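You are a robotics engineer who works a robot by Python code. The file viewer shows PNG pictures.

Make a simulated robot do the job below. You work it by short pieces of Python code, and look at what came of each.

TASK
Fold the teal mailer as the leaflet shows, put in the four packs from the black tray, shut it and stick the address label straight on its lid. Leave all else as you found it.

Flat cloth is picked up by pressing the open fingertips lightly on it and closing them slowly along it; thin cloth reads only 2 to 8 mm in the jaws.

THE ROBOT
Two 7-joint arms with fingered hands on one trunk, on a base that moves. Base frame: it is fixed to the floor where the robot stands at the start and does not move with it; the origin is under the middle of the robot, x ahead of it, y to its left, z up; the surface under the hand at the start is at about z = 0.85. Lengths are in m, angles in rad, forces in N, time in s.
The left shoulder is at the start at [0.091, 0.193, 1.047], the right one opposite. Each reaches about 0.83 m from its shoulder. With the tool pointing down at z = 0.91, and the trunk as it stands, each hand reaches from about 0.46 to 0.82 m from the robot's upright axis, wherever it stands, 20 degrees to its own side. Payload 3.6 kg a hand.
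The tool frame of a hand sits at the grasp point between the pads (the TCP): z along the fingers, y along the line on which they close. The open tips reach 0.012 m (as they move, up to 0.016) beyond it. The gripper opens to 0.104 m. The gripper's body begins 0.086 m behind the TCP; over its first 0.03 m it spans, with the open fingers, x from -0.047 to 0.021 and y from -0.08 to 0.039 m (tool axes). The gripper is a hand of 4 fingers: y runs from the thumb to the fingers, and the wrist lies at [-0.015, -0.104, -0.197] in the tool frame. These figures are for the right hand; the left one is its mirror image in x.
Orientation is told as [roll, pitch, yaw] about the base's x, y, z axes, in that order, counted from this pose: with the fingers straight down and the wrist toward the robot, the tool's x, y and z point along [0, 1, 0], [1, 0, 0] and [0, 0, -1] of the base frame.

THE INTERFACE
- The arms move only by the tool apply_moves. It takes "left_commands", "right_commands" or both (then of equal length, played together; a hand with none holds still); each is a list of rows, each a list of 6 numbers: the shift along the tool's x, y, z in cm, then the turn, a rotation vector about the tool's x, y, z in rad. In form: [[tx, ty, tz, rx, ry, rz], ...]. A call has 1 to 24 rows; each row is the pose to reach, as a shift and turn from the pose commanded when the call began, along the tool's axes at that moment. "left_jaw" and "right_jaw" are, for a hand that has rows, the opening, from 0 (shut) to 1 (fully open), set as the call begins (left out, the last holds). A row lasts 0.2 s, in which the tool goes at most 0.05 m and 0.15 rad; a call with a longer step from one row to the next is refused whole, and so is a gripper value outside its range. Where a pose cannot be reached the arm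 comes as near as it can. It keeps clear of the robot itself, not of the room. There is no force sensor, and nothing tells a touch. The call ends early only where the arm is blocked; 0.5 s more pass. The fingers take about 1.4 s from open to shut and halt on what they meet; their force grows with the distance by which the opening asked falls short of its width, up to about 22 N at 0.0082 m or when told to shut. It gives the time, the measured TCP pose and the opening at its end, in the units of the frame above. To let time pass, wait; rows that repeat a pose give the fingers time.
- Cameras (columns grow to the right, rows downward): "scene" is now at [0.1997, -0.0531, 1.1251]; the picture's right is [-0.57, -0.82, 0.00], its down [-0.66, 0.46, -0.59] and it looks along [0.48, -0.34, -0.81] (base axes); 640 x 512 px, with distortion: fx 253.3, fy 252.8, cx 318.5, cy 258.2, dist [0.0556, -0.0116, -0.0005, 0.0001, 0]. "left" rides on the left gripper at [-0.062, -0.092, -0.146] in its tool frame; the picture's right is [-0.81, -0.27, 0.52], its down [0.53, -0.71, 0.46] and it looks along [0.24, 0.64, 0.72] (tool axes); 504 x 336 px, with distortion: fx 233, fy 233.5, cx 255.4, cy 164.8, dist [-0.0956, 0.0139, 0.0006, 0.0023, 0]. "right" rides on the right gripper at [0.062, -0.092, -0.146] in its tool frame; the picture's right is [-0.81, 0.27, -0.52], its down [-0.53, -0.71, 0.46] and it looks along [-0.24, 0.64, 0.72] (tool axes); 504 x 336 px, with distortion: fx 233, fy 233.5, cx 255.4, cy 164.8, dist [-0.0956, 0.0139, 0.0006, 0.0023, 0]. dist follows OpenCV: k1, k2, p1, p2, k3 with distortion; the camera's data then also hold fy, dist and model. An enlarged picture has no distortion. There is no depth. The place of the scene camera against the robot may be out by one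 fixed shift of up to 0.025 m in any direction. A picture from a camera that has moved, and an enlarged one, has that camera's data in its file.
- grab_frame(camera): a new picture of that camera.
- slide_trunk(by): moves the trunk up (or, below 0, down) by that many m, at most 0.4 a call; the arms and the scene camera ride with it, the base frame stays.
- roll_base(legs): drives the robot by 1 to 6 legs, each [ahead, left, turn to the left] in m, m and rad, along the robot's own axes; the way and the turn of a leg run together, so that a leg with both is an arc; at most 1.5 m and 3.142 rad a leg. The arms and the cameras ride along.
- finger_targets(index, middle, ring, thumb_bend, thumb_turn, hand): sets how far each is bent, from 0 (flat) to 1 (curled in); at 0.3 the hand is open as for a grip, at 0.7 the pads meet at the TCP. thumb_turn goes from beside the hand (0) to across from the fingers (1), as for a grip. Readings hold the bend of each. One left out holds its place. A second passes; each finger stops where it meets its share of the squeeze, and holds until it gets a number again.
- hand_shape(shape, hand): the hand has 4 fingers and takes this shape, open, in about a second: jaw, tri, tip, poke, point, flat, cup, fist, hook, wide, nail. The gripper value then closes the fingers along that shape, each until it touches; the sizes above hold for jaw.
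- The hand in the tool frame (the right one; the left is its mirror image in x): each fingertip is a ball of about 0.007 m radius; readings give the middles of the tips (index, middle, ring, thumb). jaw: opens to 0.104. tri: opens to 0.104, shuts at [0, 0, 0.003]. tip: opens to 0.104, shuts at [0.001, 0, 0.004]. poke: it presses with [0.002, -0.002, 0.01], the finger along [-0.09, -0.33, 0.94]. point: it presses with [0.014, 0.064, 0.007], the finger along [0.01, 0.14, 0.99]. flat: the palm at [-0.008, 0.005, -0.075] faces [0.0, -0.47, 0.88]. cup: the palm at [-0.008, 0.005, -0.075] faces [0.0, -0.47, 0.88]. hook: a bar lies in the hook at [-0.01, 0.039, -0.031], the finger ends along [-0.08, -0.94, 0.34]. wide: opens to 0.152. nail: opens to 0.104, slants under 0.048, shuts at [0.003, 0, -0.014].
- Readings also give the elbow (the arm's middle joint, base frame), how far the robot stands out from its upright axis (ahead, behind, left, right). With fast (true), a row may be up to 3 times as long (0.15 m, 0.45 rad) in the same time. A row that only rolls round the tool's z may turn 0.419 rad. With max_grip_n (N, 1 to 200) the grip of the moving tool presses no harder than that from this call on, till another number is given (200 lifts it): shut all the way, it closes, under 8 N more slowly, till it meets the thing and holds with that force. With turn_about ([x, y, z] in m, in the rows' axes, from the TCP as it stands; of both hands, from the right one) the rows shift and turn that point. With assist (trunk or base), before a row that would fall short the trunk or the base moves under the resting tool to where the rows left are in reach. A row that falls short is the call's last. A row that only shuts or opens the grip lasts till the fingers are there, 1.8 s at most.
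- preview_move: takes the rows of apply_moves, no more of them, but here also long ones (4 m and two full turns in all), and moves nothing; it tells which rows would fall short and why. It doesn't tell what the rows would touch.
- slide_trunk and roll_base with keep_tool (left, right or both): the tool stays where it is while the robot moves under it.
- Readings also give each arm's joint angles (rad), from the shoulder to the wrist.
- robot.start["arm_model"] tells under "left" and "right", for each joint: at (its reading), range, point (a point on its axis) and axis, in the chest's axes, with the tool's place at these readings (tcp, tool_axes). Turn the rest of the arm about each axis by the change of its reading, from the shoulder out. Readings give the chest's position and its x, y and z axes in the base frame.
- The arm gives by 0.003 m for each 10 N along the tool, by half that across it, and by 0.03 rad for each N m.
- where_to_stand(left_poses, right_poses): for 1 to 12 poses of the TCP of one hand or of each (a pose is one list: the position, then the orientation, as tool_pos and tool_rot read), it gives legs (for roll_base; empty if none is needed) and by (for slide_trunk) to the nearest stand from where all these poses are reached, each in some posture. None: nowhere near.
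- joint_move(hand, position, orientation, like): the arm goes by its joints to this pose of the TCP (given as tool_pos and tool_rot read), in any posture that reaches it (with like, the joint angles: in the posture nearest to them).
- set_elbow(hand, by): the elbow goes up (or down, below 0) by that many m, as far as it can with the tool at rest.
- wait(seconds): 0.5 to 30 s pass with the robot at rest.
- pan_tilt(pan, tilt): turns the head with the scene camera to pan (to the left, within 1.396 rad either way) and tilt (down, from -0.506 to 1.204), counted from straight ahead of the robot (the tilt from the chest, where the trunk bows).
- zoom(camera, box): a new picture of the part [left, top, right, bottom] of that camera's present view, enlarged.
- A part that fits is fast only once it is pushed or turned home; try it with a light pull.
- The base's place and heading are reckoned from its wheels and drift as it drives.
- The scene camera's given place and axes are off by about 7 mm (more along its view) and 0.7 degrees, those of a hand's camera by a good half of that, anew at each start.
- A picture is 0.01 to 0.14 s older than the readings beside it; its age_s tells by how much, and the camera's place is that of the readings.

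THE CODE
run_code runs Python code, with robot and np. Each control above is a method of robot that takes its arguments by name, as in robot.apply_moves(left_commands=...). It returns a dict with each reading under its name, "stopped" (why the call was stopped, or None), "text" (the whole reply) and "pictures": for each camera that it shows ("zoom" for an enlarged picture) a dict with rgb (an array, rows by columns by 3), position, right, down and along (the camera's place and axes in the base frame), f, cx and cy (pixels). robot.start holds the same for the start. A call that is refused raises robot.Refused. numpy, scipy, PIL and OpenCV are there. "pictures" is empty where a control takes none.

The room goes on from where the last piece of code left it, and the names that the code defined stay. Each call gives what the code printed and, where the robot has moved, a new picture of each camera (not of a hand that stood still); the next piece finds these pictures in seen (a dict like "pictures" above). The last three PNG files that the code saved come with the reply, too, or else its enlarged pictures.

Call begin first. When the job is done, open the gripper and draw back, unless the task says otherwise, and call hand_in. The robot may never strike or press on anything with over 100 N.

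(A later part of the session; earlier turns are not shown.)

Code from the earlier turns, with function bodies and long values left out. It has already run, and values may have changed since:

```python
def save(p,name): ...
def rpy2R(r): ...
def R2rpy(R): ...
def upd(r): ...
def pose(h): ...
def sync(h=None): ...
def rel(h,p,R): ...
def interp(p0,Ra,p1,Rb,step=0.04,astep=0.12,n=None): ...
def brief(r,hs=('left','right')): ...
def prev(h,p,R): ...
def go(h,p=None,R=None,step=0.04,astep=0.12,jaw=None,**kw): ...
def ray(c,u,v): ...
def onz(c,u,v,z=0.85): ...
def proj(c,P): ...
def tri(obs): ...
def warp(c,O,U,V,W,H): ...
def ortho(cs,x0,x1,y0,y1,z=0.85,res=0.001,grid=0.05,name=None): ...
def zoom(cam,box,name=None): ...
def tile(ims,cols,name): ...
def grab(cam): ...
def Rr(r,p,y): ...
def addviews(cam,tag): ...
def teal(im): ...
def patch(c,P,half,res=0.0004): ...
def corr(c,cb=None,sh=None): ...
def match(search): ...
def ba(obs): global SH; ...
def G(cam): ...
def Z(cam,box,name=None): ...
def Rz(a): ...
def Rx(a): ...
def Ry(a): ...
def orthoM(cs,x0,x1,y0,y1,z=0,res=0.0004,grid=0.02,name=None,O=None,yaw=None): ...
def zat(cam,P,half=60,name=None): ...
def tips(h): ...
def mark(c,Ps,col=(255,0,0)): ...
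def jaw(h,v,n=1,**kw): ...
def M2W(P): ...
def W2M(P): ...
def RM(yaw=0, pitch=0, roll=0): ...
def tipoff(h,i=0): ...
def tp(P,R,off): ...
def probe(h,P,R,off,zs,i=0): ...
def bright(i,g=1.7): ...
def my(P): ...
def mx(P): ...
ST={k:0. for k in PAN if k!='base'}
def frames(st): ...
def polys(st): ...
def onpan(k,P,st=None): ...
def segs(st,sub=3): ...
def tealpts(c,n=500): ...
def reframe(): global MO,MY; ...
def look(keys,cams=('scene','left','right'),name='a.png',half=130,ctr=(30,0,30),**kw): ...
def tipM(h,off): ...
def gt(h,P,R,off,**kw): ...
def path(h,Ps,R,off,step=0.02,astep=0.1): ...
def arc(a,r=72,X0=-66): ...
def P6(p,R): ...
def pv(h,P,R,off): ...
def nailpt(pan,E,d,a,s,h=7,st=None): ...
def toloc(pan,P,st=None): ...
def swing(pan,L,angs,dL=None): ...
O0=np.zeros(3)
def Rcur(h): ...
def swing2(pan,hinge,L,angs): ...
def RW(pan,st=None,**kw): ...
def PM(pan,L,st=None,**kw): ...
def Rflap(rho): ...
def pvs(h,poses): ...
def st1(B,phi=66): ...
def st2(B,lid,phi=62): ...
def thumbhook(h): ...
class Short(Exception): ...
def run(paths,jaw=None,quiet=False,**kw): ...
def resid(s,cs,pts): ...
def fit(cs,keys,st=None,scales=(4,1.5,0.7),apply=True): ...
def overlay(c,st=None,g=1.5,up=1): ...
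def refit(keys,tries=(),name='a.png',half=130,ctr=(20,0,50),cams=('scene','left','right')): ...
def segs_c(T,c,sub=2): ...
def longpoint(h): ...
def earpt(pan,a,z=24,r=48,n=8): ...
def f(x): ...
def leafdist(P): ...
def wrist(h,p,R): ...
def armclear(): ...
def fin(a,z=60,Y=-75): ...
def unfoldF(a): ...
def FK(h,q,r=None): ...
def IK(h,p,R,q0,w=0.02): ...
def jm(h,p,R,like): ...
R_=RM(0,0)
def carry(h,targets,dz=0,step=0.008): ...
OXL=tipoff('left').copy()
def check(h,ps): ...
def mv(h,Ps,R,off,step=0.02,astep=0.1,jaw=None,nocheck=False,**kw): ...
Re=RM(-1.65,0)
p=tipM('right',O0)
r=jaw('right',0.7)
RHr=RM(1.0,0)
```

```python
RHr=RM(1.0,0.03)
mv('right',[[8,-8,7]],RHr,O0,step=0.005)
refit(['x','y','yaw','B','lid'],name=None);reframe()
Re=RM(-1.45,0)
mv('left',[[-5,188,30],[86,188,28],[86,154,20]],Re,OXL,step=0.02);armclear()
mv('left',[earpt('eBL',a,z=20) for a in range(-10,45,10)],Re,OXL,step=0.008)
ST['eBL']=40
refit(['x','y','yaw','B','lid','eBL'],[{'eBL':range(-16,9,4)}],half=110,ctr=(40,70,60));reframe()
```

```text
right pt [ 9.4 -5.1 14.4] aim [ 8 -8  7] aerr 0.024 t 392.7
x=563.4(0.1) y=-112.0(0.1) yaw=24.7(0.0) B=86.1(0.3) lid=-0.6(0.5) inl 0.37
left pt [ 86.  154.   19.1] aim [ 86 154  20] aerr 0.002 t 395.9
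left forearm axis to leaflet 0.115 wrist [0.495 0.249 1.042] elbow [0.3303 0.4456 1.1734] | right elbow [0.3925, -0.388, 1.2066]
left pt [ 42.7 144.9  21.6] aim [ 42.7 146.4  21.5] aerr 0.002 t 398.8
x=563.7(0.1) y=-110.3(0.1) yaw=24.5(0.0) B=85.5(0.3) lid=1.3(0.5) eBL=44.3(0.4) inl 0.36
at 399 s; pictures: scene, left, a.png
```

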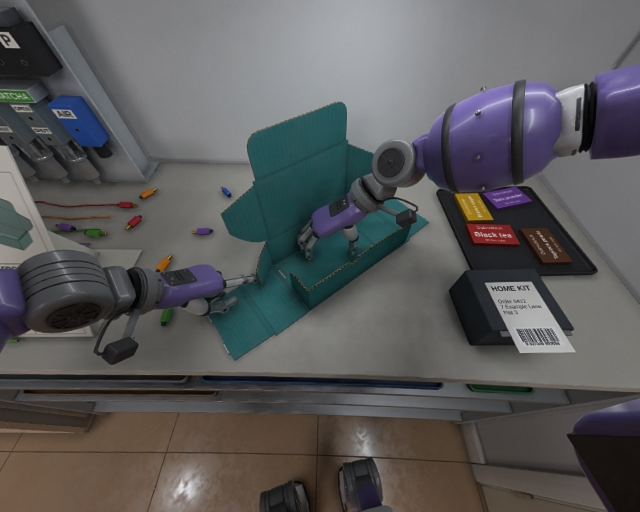

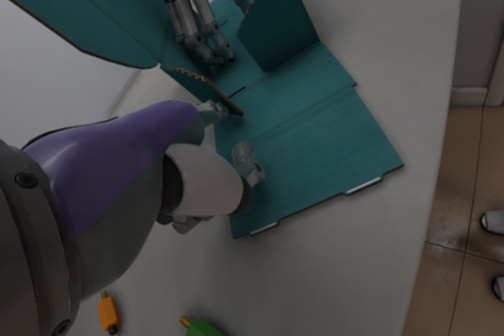

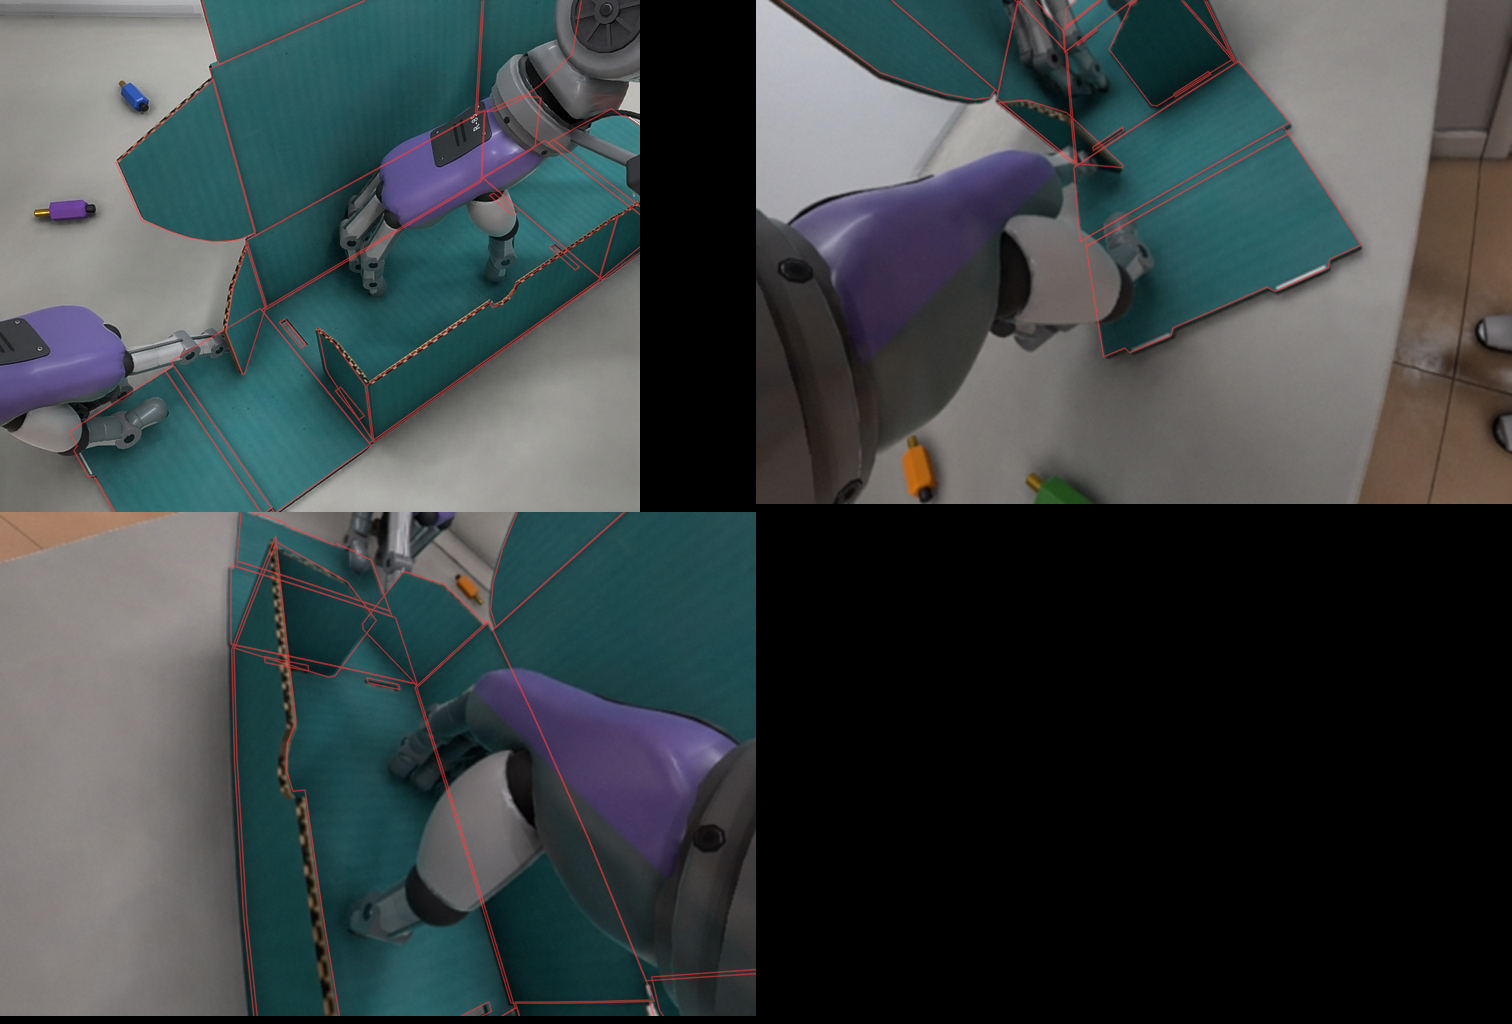

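```python
mv('left',[earpt('eBL',a,z=20) for a in (50,60,70,80,90,100,110,118,124)],Re,OXL,step=0.008)
ST['eBL']=126
refit(['x','y','yaw','B','lid','eBL'],[{'eBL':range(-8,9,4)}],half=80,ctr=(20,90,40),name='b.png');reframe()
mv('left',[earpt('eBL',a,z=20) for a in (112,98,84,70)]+[[15,165,28]],Re,OXL,step=0.012)
ST['eBL']=94
refit(['x','y','yaw','B','lid','eBL','eFL','F'],[{'eBL':range(-8,9,4)}],half=80,ctr=(20,90,40));reframe()
```

```text
left pt [23.5 84.5 23.2] aim [23.4 84.3 23.3] aerr 0.004 t 403.6
x=563.2(0.1) y=-111.7(0.1) yaw=24.4(0.0) B=79.3(0.4) lid=0.6(0.9) eBL=132.2(0.7) inl 0.35
left pt [ 15.4 164.8  28.2] aim [ 15 165  28] aerr 0.002 t 405.8
x=562.2(0.1) y=-113.3(0.1) yaw=24.1(0.0) B=78.1(0.2) lid=2.9(0.4) eBL=83.7(0.4) eFL=96.5(0.8) F=94.1(0.1) inl 0.43
at 406 s; pictures: scene, left, b.png, a.png
```

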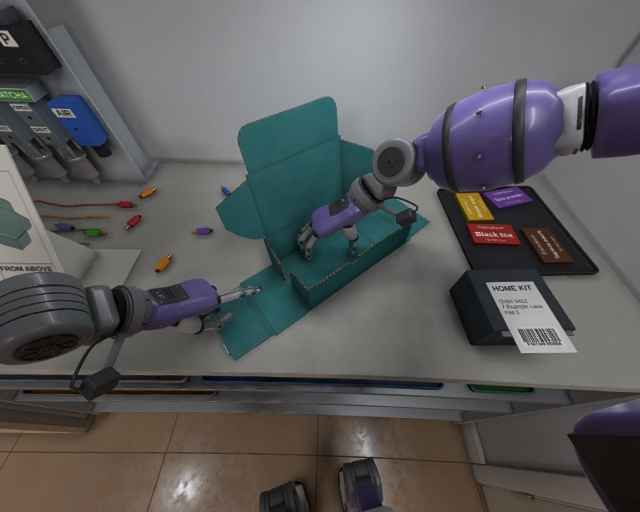

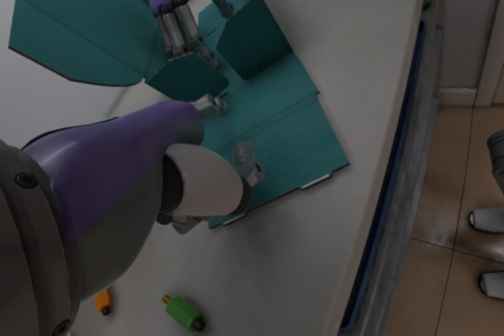

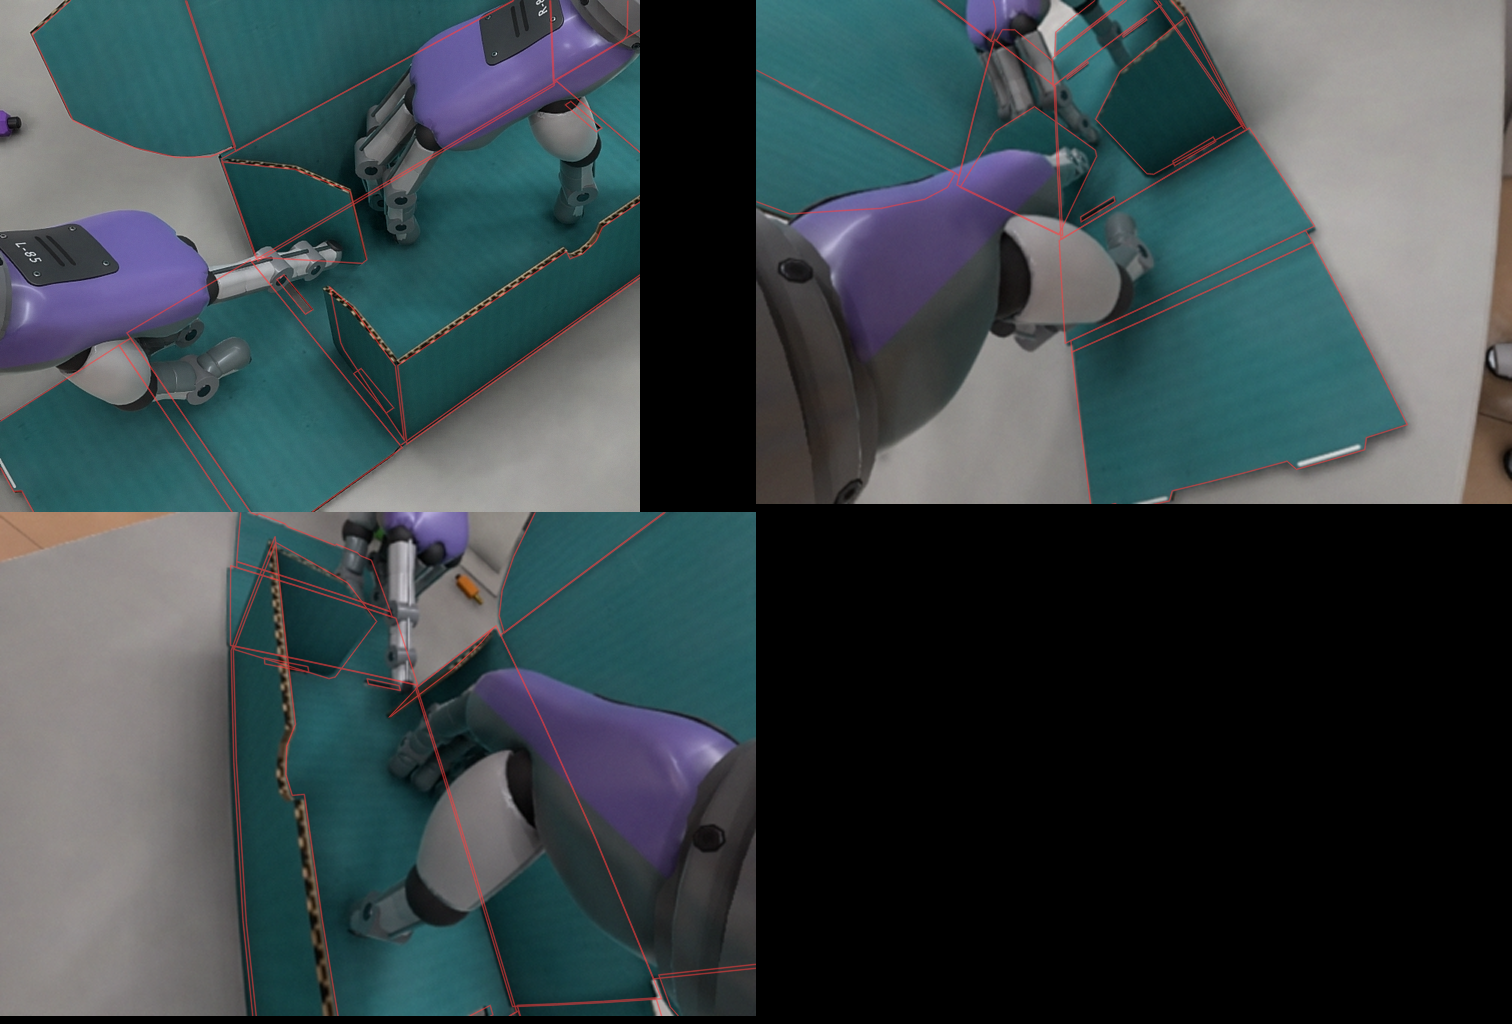

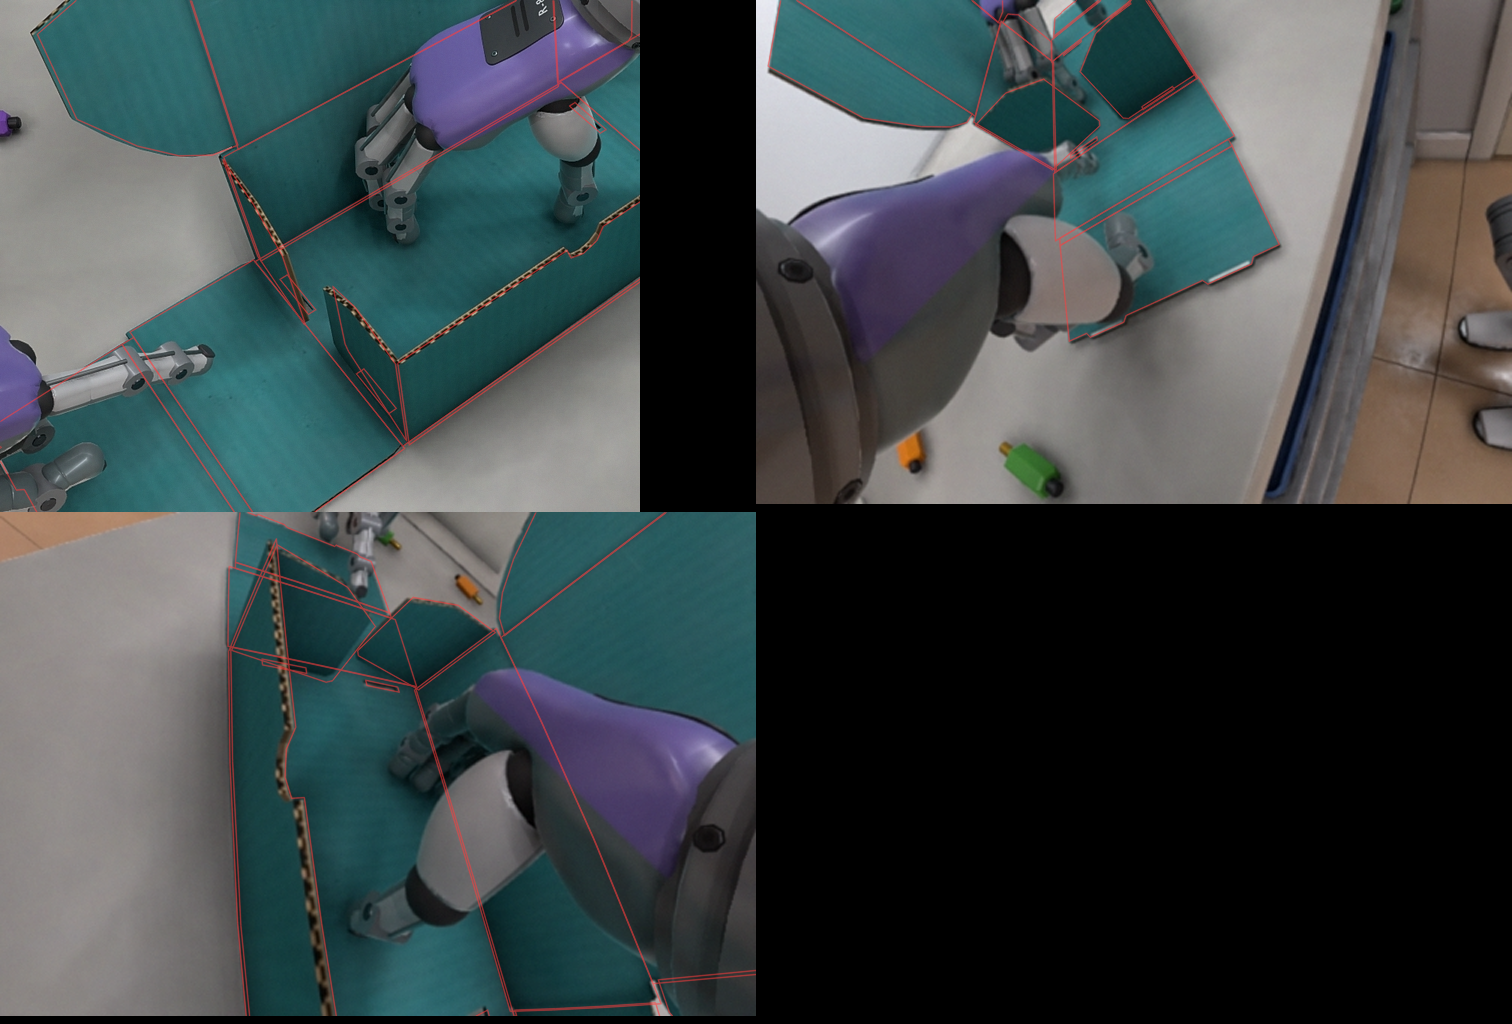

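```python
def earB(a,B,z=22,pan='eBL'):
    sg=1 if pan[-1]=='L' else -1
    return PM(pan,[66+z,sg*(104.5+48),-9],**{pan:a,'B':B})
pts=[earB(72,78),earB(84,78),earB(95,81),earB(105,84),earB(115,87),earB(125,88),earB(132,88),earB(137,88)]
print(np.round(pts))
mv('left',pts,Re,OXL,step=0.008)
ST['eBL']=137;ST['B']=85
refit(['x','y','yaw','B','lid','eBL'],[{'B':range(-8,5,2)},{'eBL':range(-8,9,4)}],half=80,ctr=(20,90,40),name='b.png');reframe()
mv('left',[earB(a,88) for a in (125,112,98,84,70)]+[[15,165,28]],Re,OXL,step=0.012)
ST['eBL']=94
refit(['x','y','yaw','B','lid','eBL','eFL','F'],[{'B':range(-8,5,2)},{'eBL':range(-8,9,4)}],half=80,ctr=(20,90,40));reframe()
```

```text
[[ 28. 127.  30.]
 [ 25. 117.  31.]
 [ 22. 108.  29.]
 [ 20. 100.  27.]
 [ 20.  91.  24.]
 [ 23.  84.  23.]
 [ 26.  78.  23.]
 [ 28.  75.  23.]]
left pt [28.2 75.4 23.1] aim [28.2 74.9 23.2] aerr 0.004 t 409.9
x=562.4(0.1) y=-113.5(0.1) yaw=24.0(0.0) B=79.8(0.4) lid=5.7(1.0) eBL=138.3(0.5) inl 0.32
left pt [ 15.5 163.3  29.2] aim [ 15 165  28] aerr 0.004 t 412.9
x=564.6(0.1) y=-108.4(0.1) yaw=21.9(0.0) B=77.8(0.3) lid=3.5(0.7) eBL=83.6(0.5) eFL=92.6(1.0) F=93.3(0.1) inl 0.42
at 413 s; pictures: scene, b.png, a.png
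```

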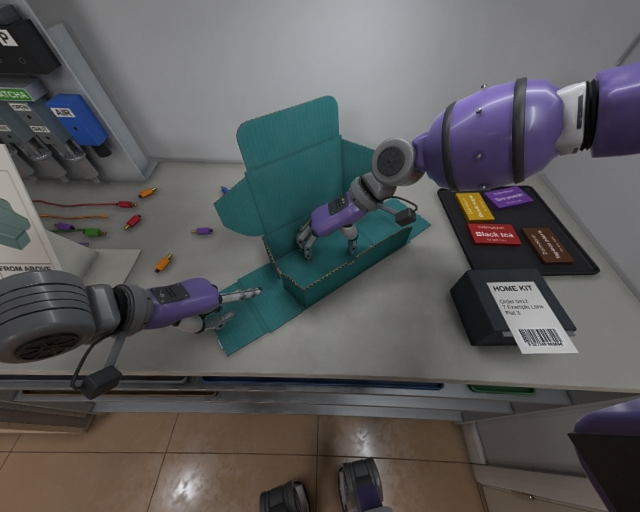

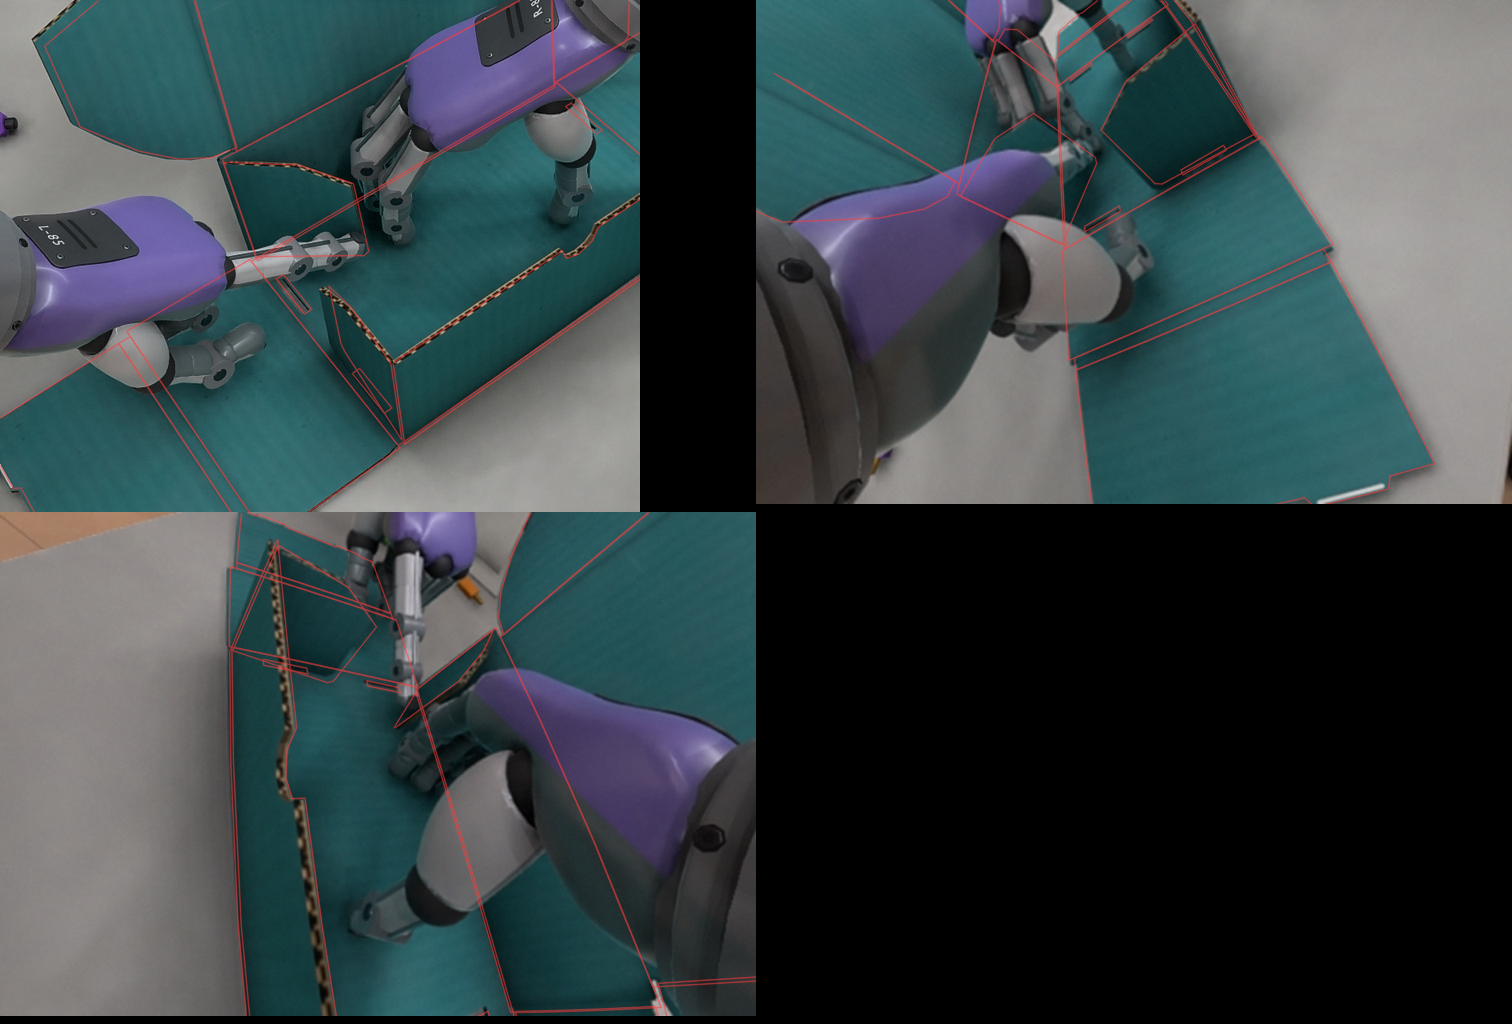

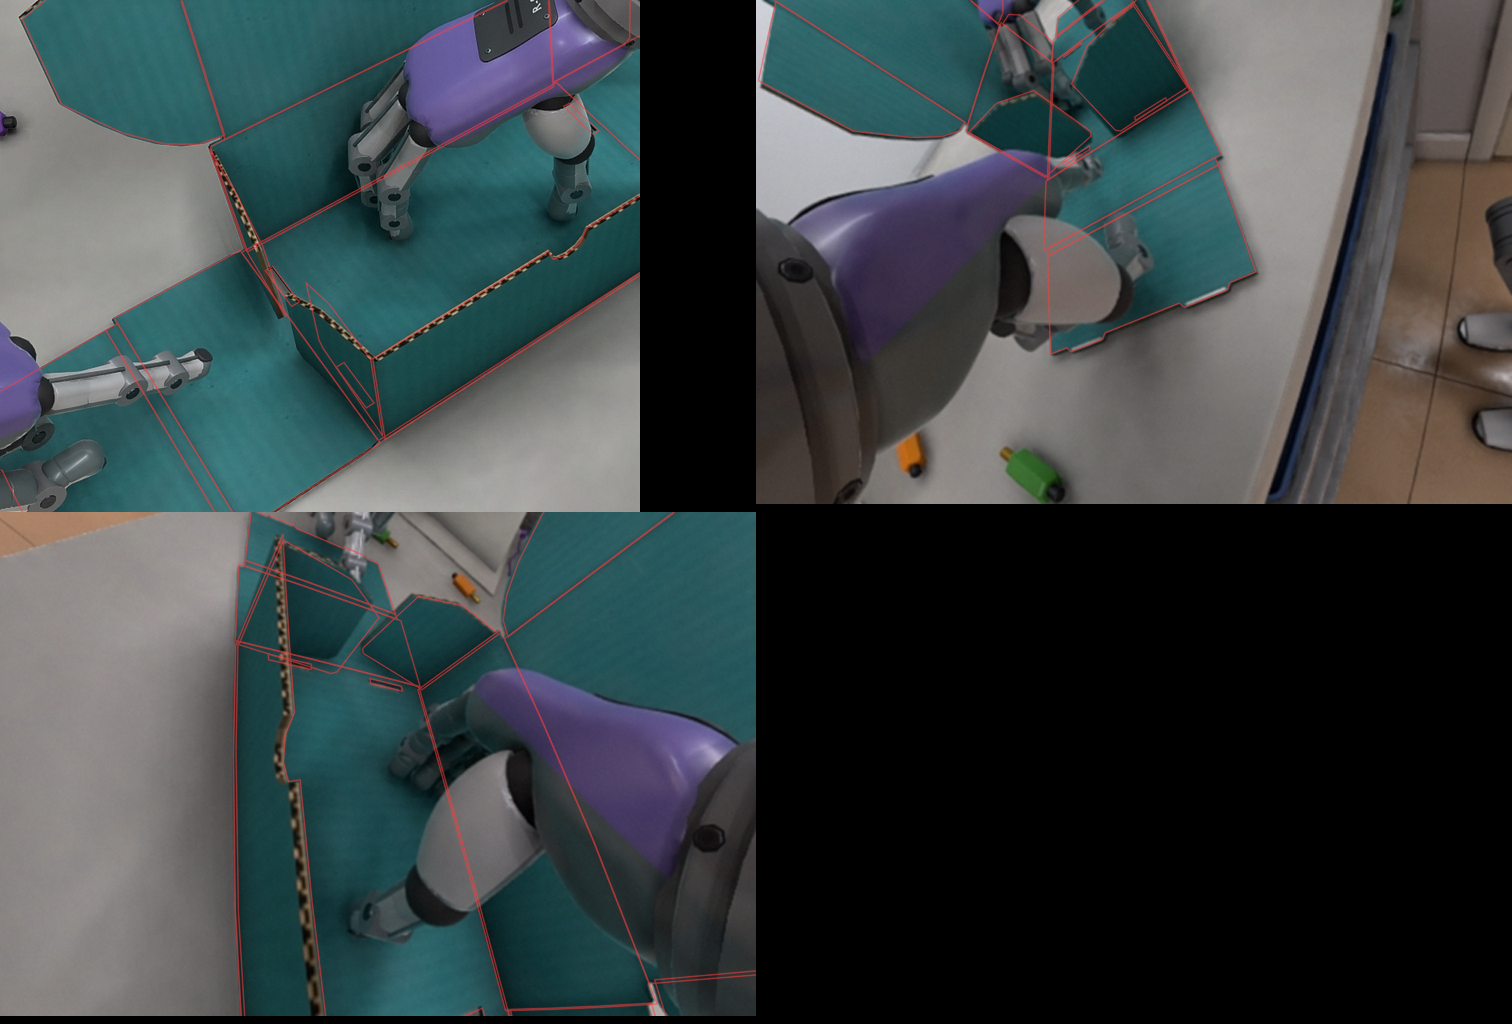

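```python
refit(['x','y','yaw','B','lid','eBL','eFL','F'],[{'eFL':range(-24,9,3)},{'eBL':range(-24,9,3)}],half=60,ctr=(10,100,40));reframe()
a=zat('scene',M2W([10,100,40]),50);b=zat('left',M2W([10,100,40]),90);c=zat('right',M2W([10,100,40]),90)
tile([bright(i,2) for i in (a,b,c)],2,'b.png')
```

```text
x=564.6(0.1) y=-108.5(0.1) yaw=21.9(0.0) B=78.8(0.4) lid=1.6(0.7) eBL=83.2(0.4) eFL=85.4(0.8) F=93.4(0.1) inl 0.43
at 413 s; pictures: a.png, b.png
```

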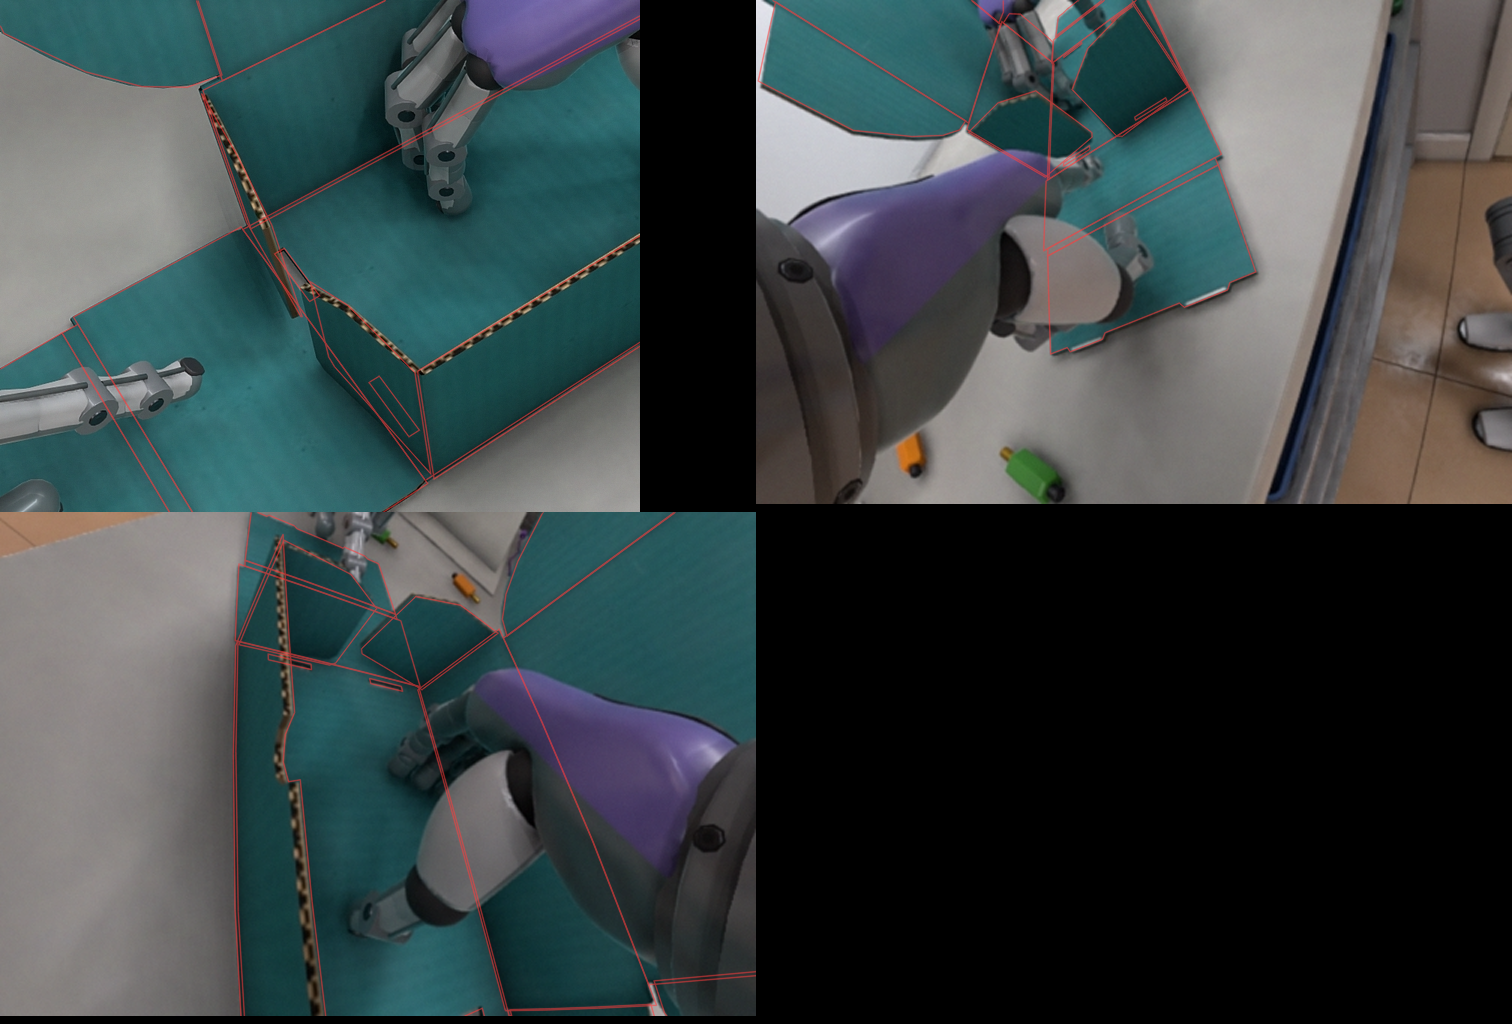

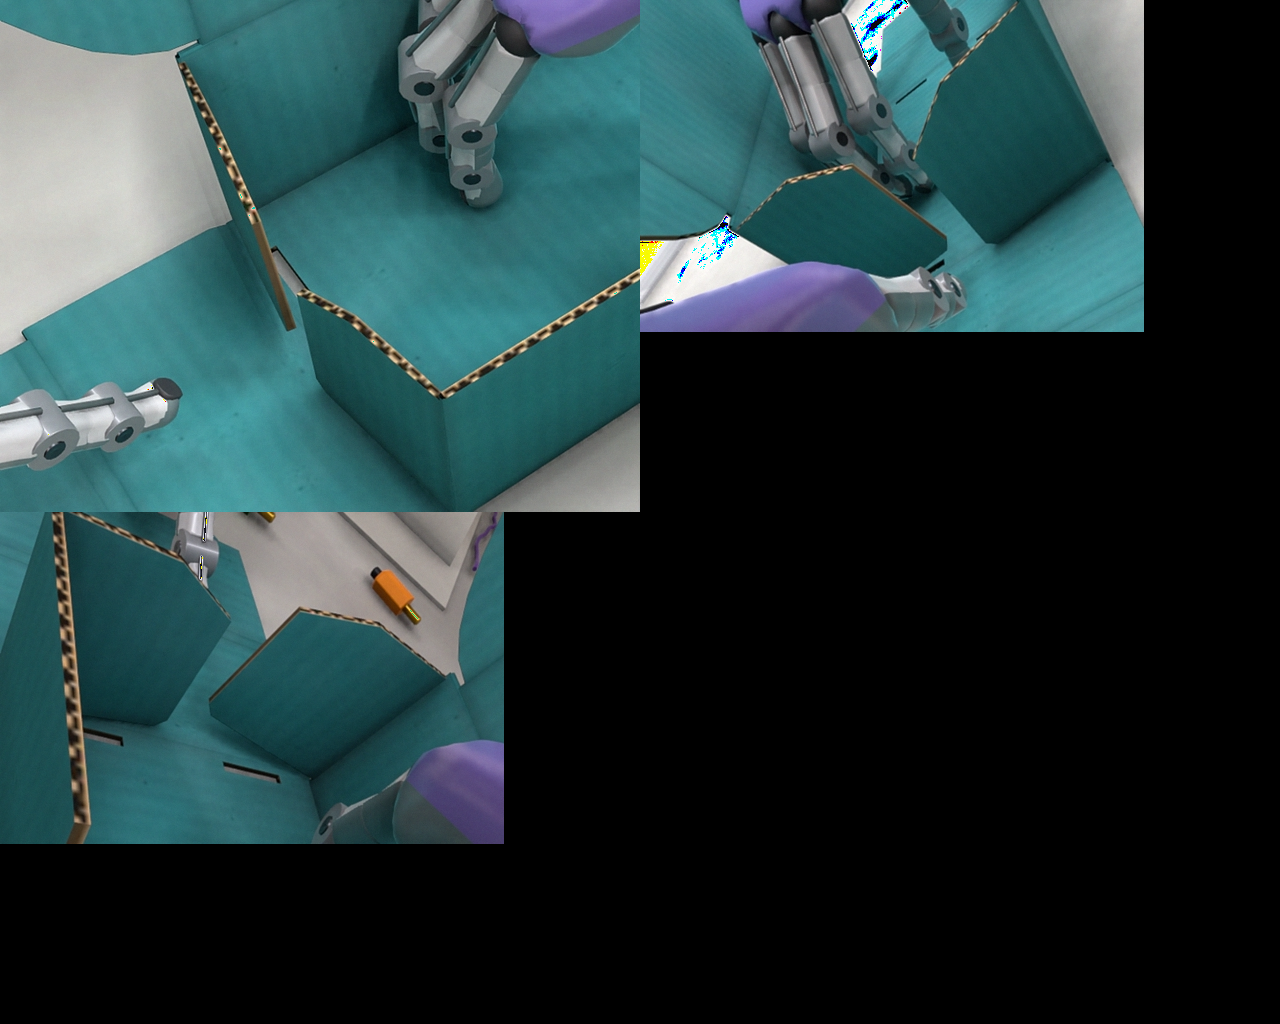

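```python
ST['eFL']=81
def bright(i,g=1.7): return np.clip((i['rgb'] if isinstance(i,dict) else i).astype(np.float32)*g,0,255).astype(np.uint8)
p=tipM('right',O0)
mv('right',[p+[-3,0,12],p+[-12,0,40],p+[-20,-5,105],[-70,-170,140]],[Rcur('right')]*3+[RM(0.7,0)],O0)
mv('left',[[10,200,70],[-10,150,130]],[Rcur('left'),RM(-1.0,0)],OXL)
r=upd(robot.hand_shape(shape='tri',hand='left'));r=jaw('left',0.4)
refit(['x','y','yaw','B','lid','F'],name=None);reframe()
R_=RM(0,0)
mv('left',[[-60,60,125],[-64,-32,110],[-64,-32,52]],[RM(-0.6,0),R_,R_],O0,step=0.025)
r=jaw('left',0.12);r=jaw('left',0);print(r['left_fingertips'])
refit(['x','y','yaw','F','B','lid']);reframe();armclear()
```

```text
right pt [ -69.5 -171.3  139.6] aim [ -70 -170  140] aerr 0.008 t 416.6
Traceback (most recent call last):
  File "code84", line 6, in <module>
    mv('left',[[10,200,70],[-10,150,130]],[Rcur('left'),RM(-1.0,0)],OXL)
    ~~^^^^^^^^^^^^^^^^^^^^^^^^^^^^^^^^^^^^^^^^^^^^^^^^^^^^^^^^^^^^^^^^^^
  File "code75", line 8, in mv
    if len(ps)>1 and not nocheck: check(h,ps)
                                  ~~~~~^^^^^^
  File "code75", line 5, in check
    if not t.startswith('every'): raise Short('preview %d rows: '%len(idx)+t)
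                                  ^^^^^^^^^^^^^^^^^^^^^^^^^^^^^^^^^^^^^^^^^^^
Short: preview 8 rows: left hand would fall short: row 7, 8 (row 7: joint 4 at its end (1 is at the shoulder); short by 0.02 m and 0.07 rad; the last pose is in reach with the trunk moved by 0.05 m; with assist the robot looks for a place from which the rows are in reach)
at 417 s; pictures: scene, right, left
```

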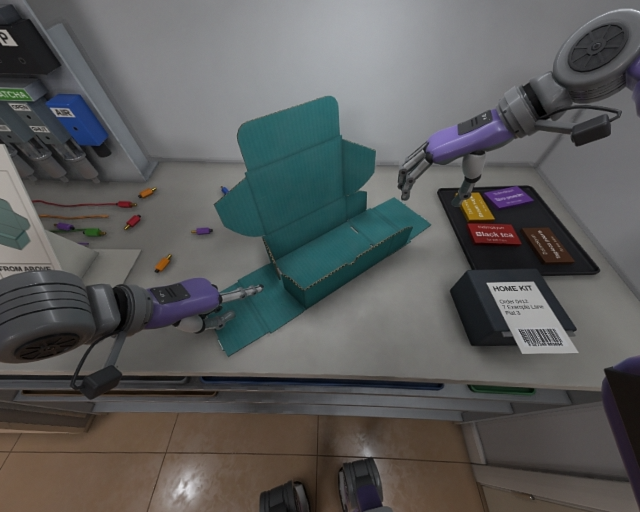

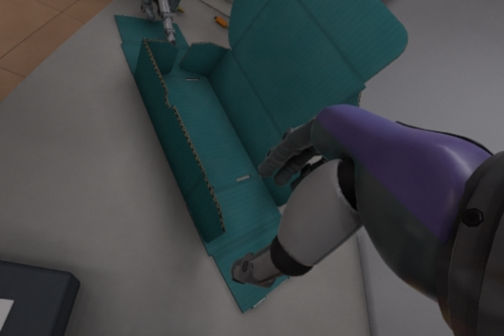

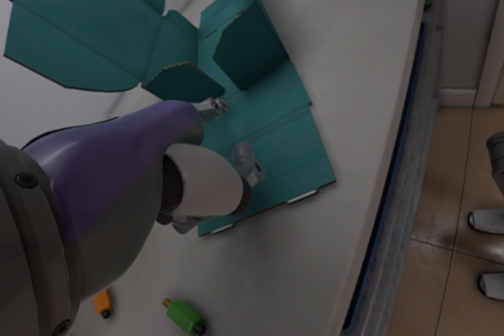

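```python
mv('left',[[10,185,70],[0,130,115]],Rcur('left'),OXL)
r=upd(robot.hand_shape(shape='tri',hand='left'));r=jaw('left',0.4)
refit(['x','y','yaw','B','lid','F'],name=None);reframe()
R_=RM(0,0)
mv('left',[[-20,170,110],[-30,40,112],[-64,-32,108],[-64,-32,52]],[Rcur('left'),RM(-1.1,0),R_,R_],O0,step=0.025)
r=jaw('left',0.12);r=jaw('left',0);print(r['left_fingertips'])
refit(['x','y','yaw','F','B','lid']);reframe();armclear()
```

```text
left pt [  0.8 129.2 115.3] aim [  0 130 115] aerr 0.004 t 418.5
x=566.0(0.1) y=-108.6(0.1) yaw=22.3(0.0) B=79.2(0.4) lid=1.2(0.6) F=93.2(0.2) inl 0.66
left pt [-64.6 -32.6  54.3] aim [-64 -32  52] aerr 0.001 t 426.6
[[-0.0087, 0.0057, 0.0038], [0.0092, 0.0064, 0.0039], [0.0253, -0.0072, -0.0564], [0.0002, -0.0076, 0.0024]]
x=566.6(0.1) y=-108.1(0.1) yaw=22.6(0.0) F=92.6(0.2) B=78.9(0.6) lid=1.1(0.9) inl 0.49
left forearm axis to leaflet 0.277 wrist [ 0.416 -0.189  1.102] elbow [0.4357 0.1008 1.13  ] | right elbow [0.2611, -0.4832, 1.2492]
at 429 s; pictures: scene, left, a.png
```

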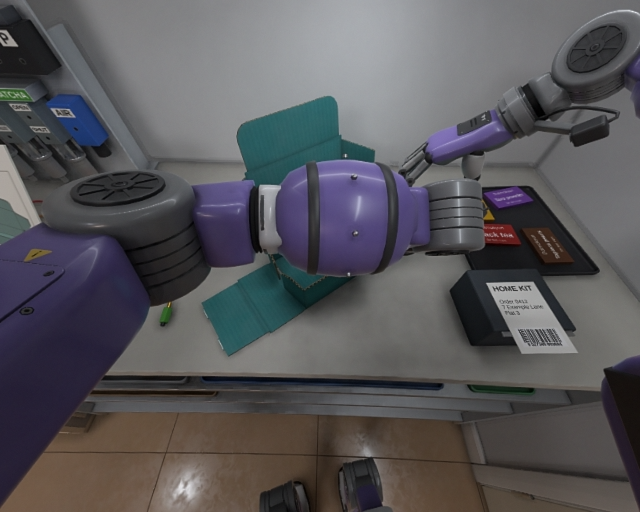

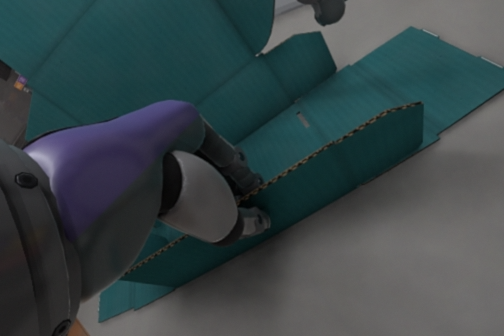

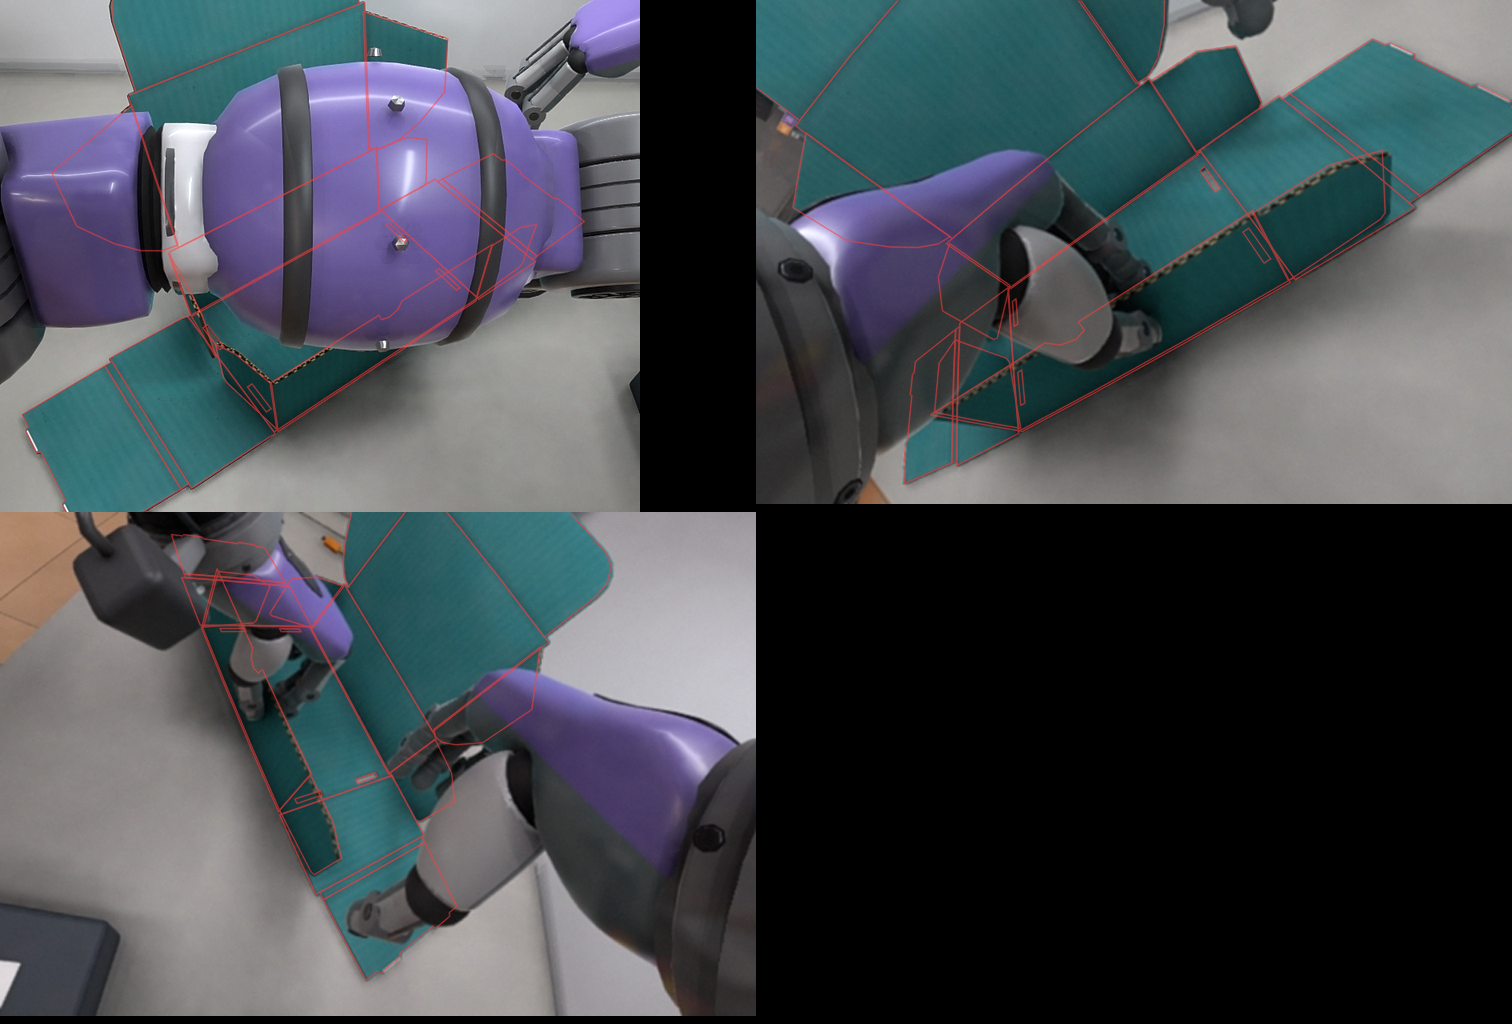

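```python
mv('right',[[-125,-240,120]],RM(0.95,0),O0)
carry('left',[[562,-102,12],[555,-96,2]])
refit(['x','y','yaw','F','B','lid'],[{'x':range(-6,7,3),'y':range(-6,7,3),'yaw':range(-2,5,1)}]);reframe()
p=tipM('left',O0);mv('left',[p+[0,0,-3],p+[-5,0,-3]],Rcur('left'),O0)
refit(['x','y','yaw','F','B','lid']);reframe()
```

```text
right pt [-125.  -239.2  118.8] aim [-125 -240  120] aerr 0.008 t 430.6
every row is in reach
left at [-78.9   7.5  52.2]
x=553.3(0.1) y=-96.0(0.1) yaw=3.4(0.0) F=91.5(0.2) B=81.7(0.3) lid=0.5(0.4) inl 0.57
left pt [-68.9 -31.9  52.1] aim [-69.  -30.5  49. ] aerr 0.008 t 434.8
x=553.0(0.1) y=-95.8(0.1) yaw=3.3(0.0) F=90.0(0.2) B=81.4(0.3) lid=0.9(0.4) inl 0.58
at 435 s; pictures: scene, right, left, a.png
```

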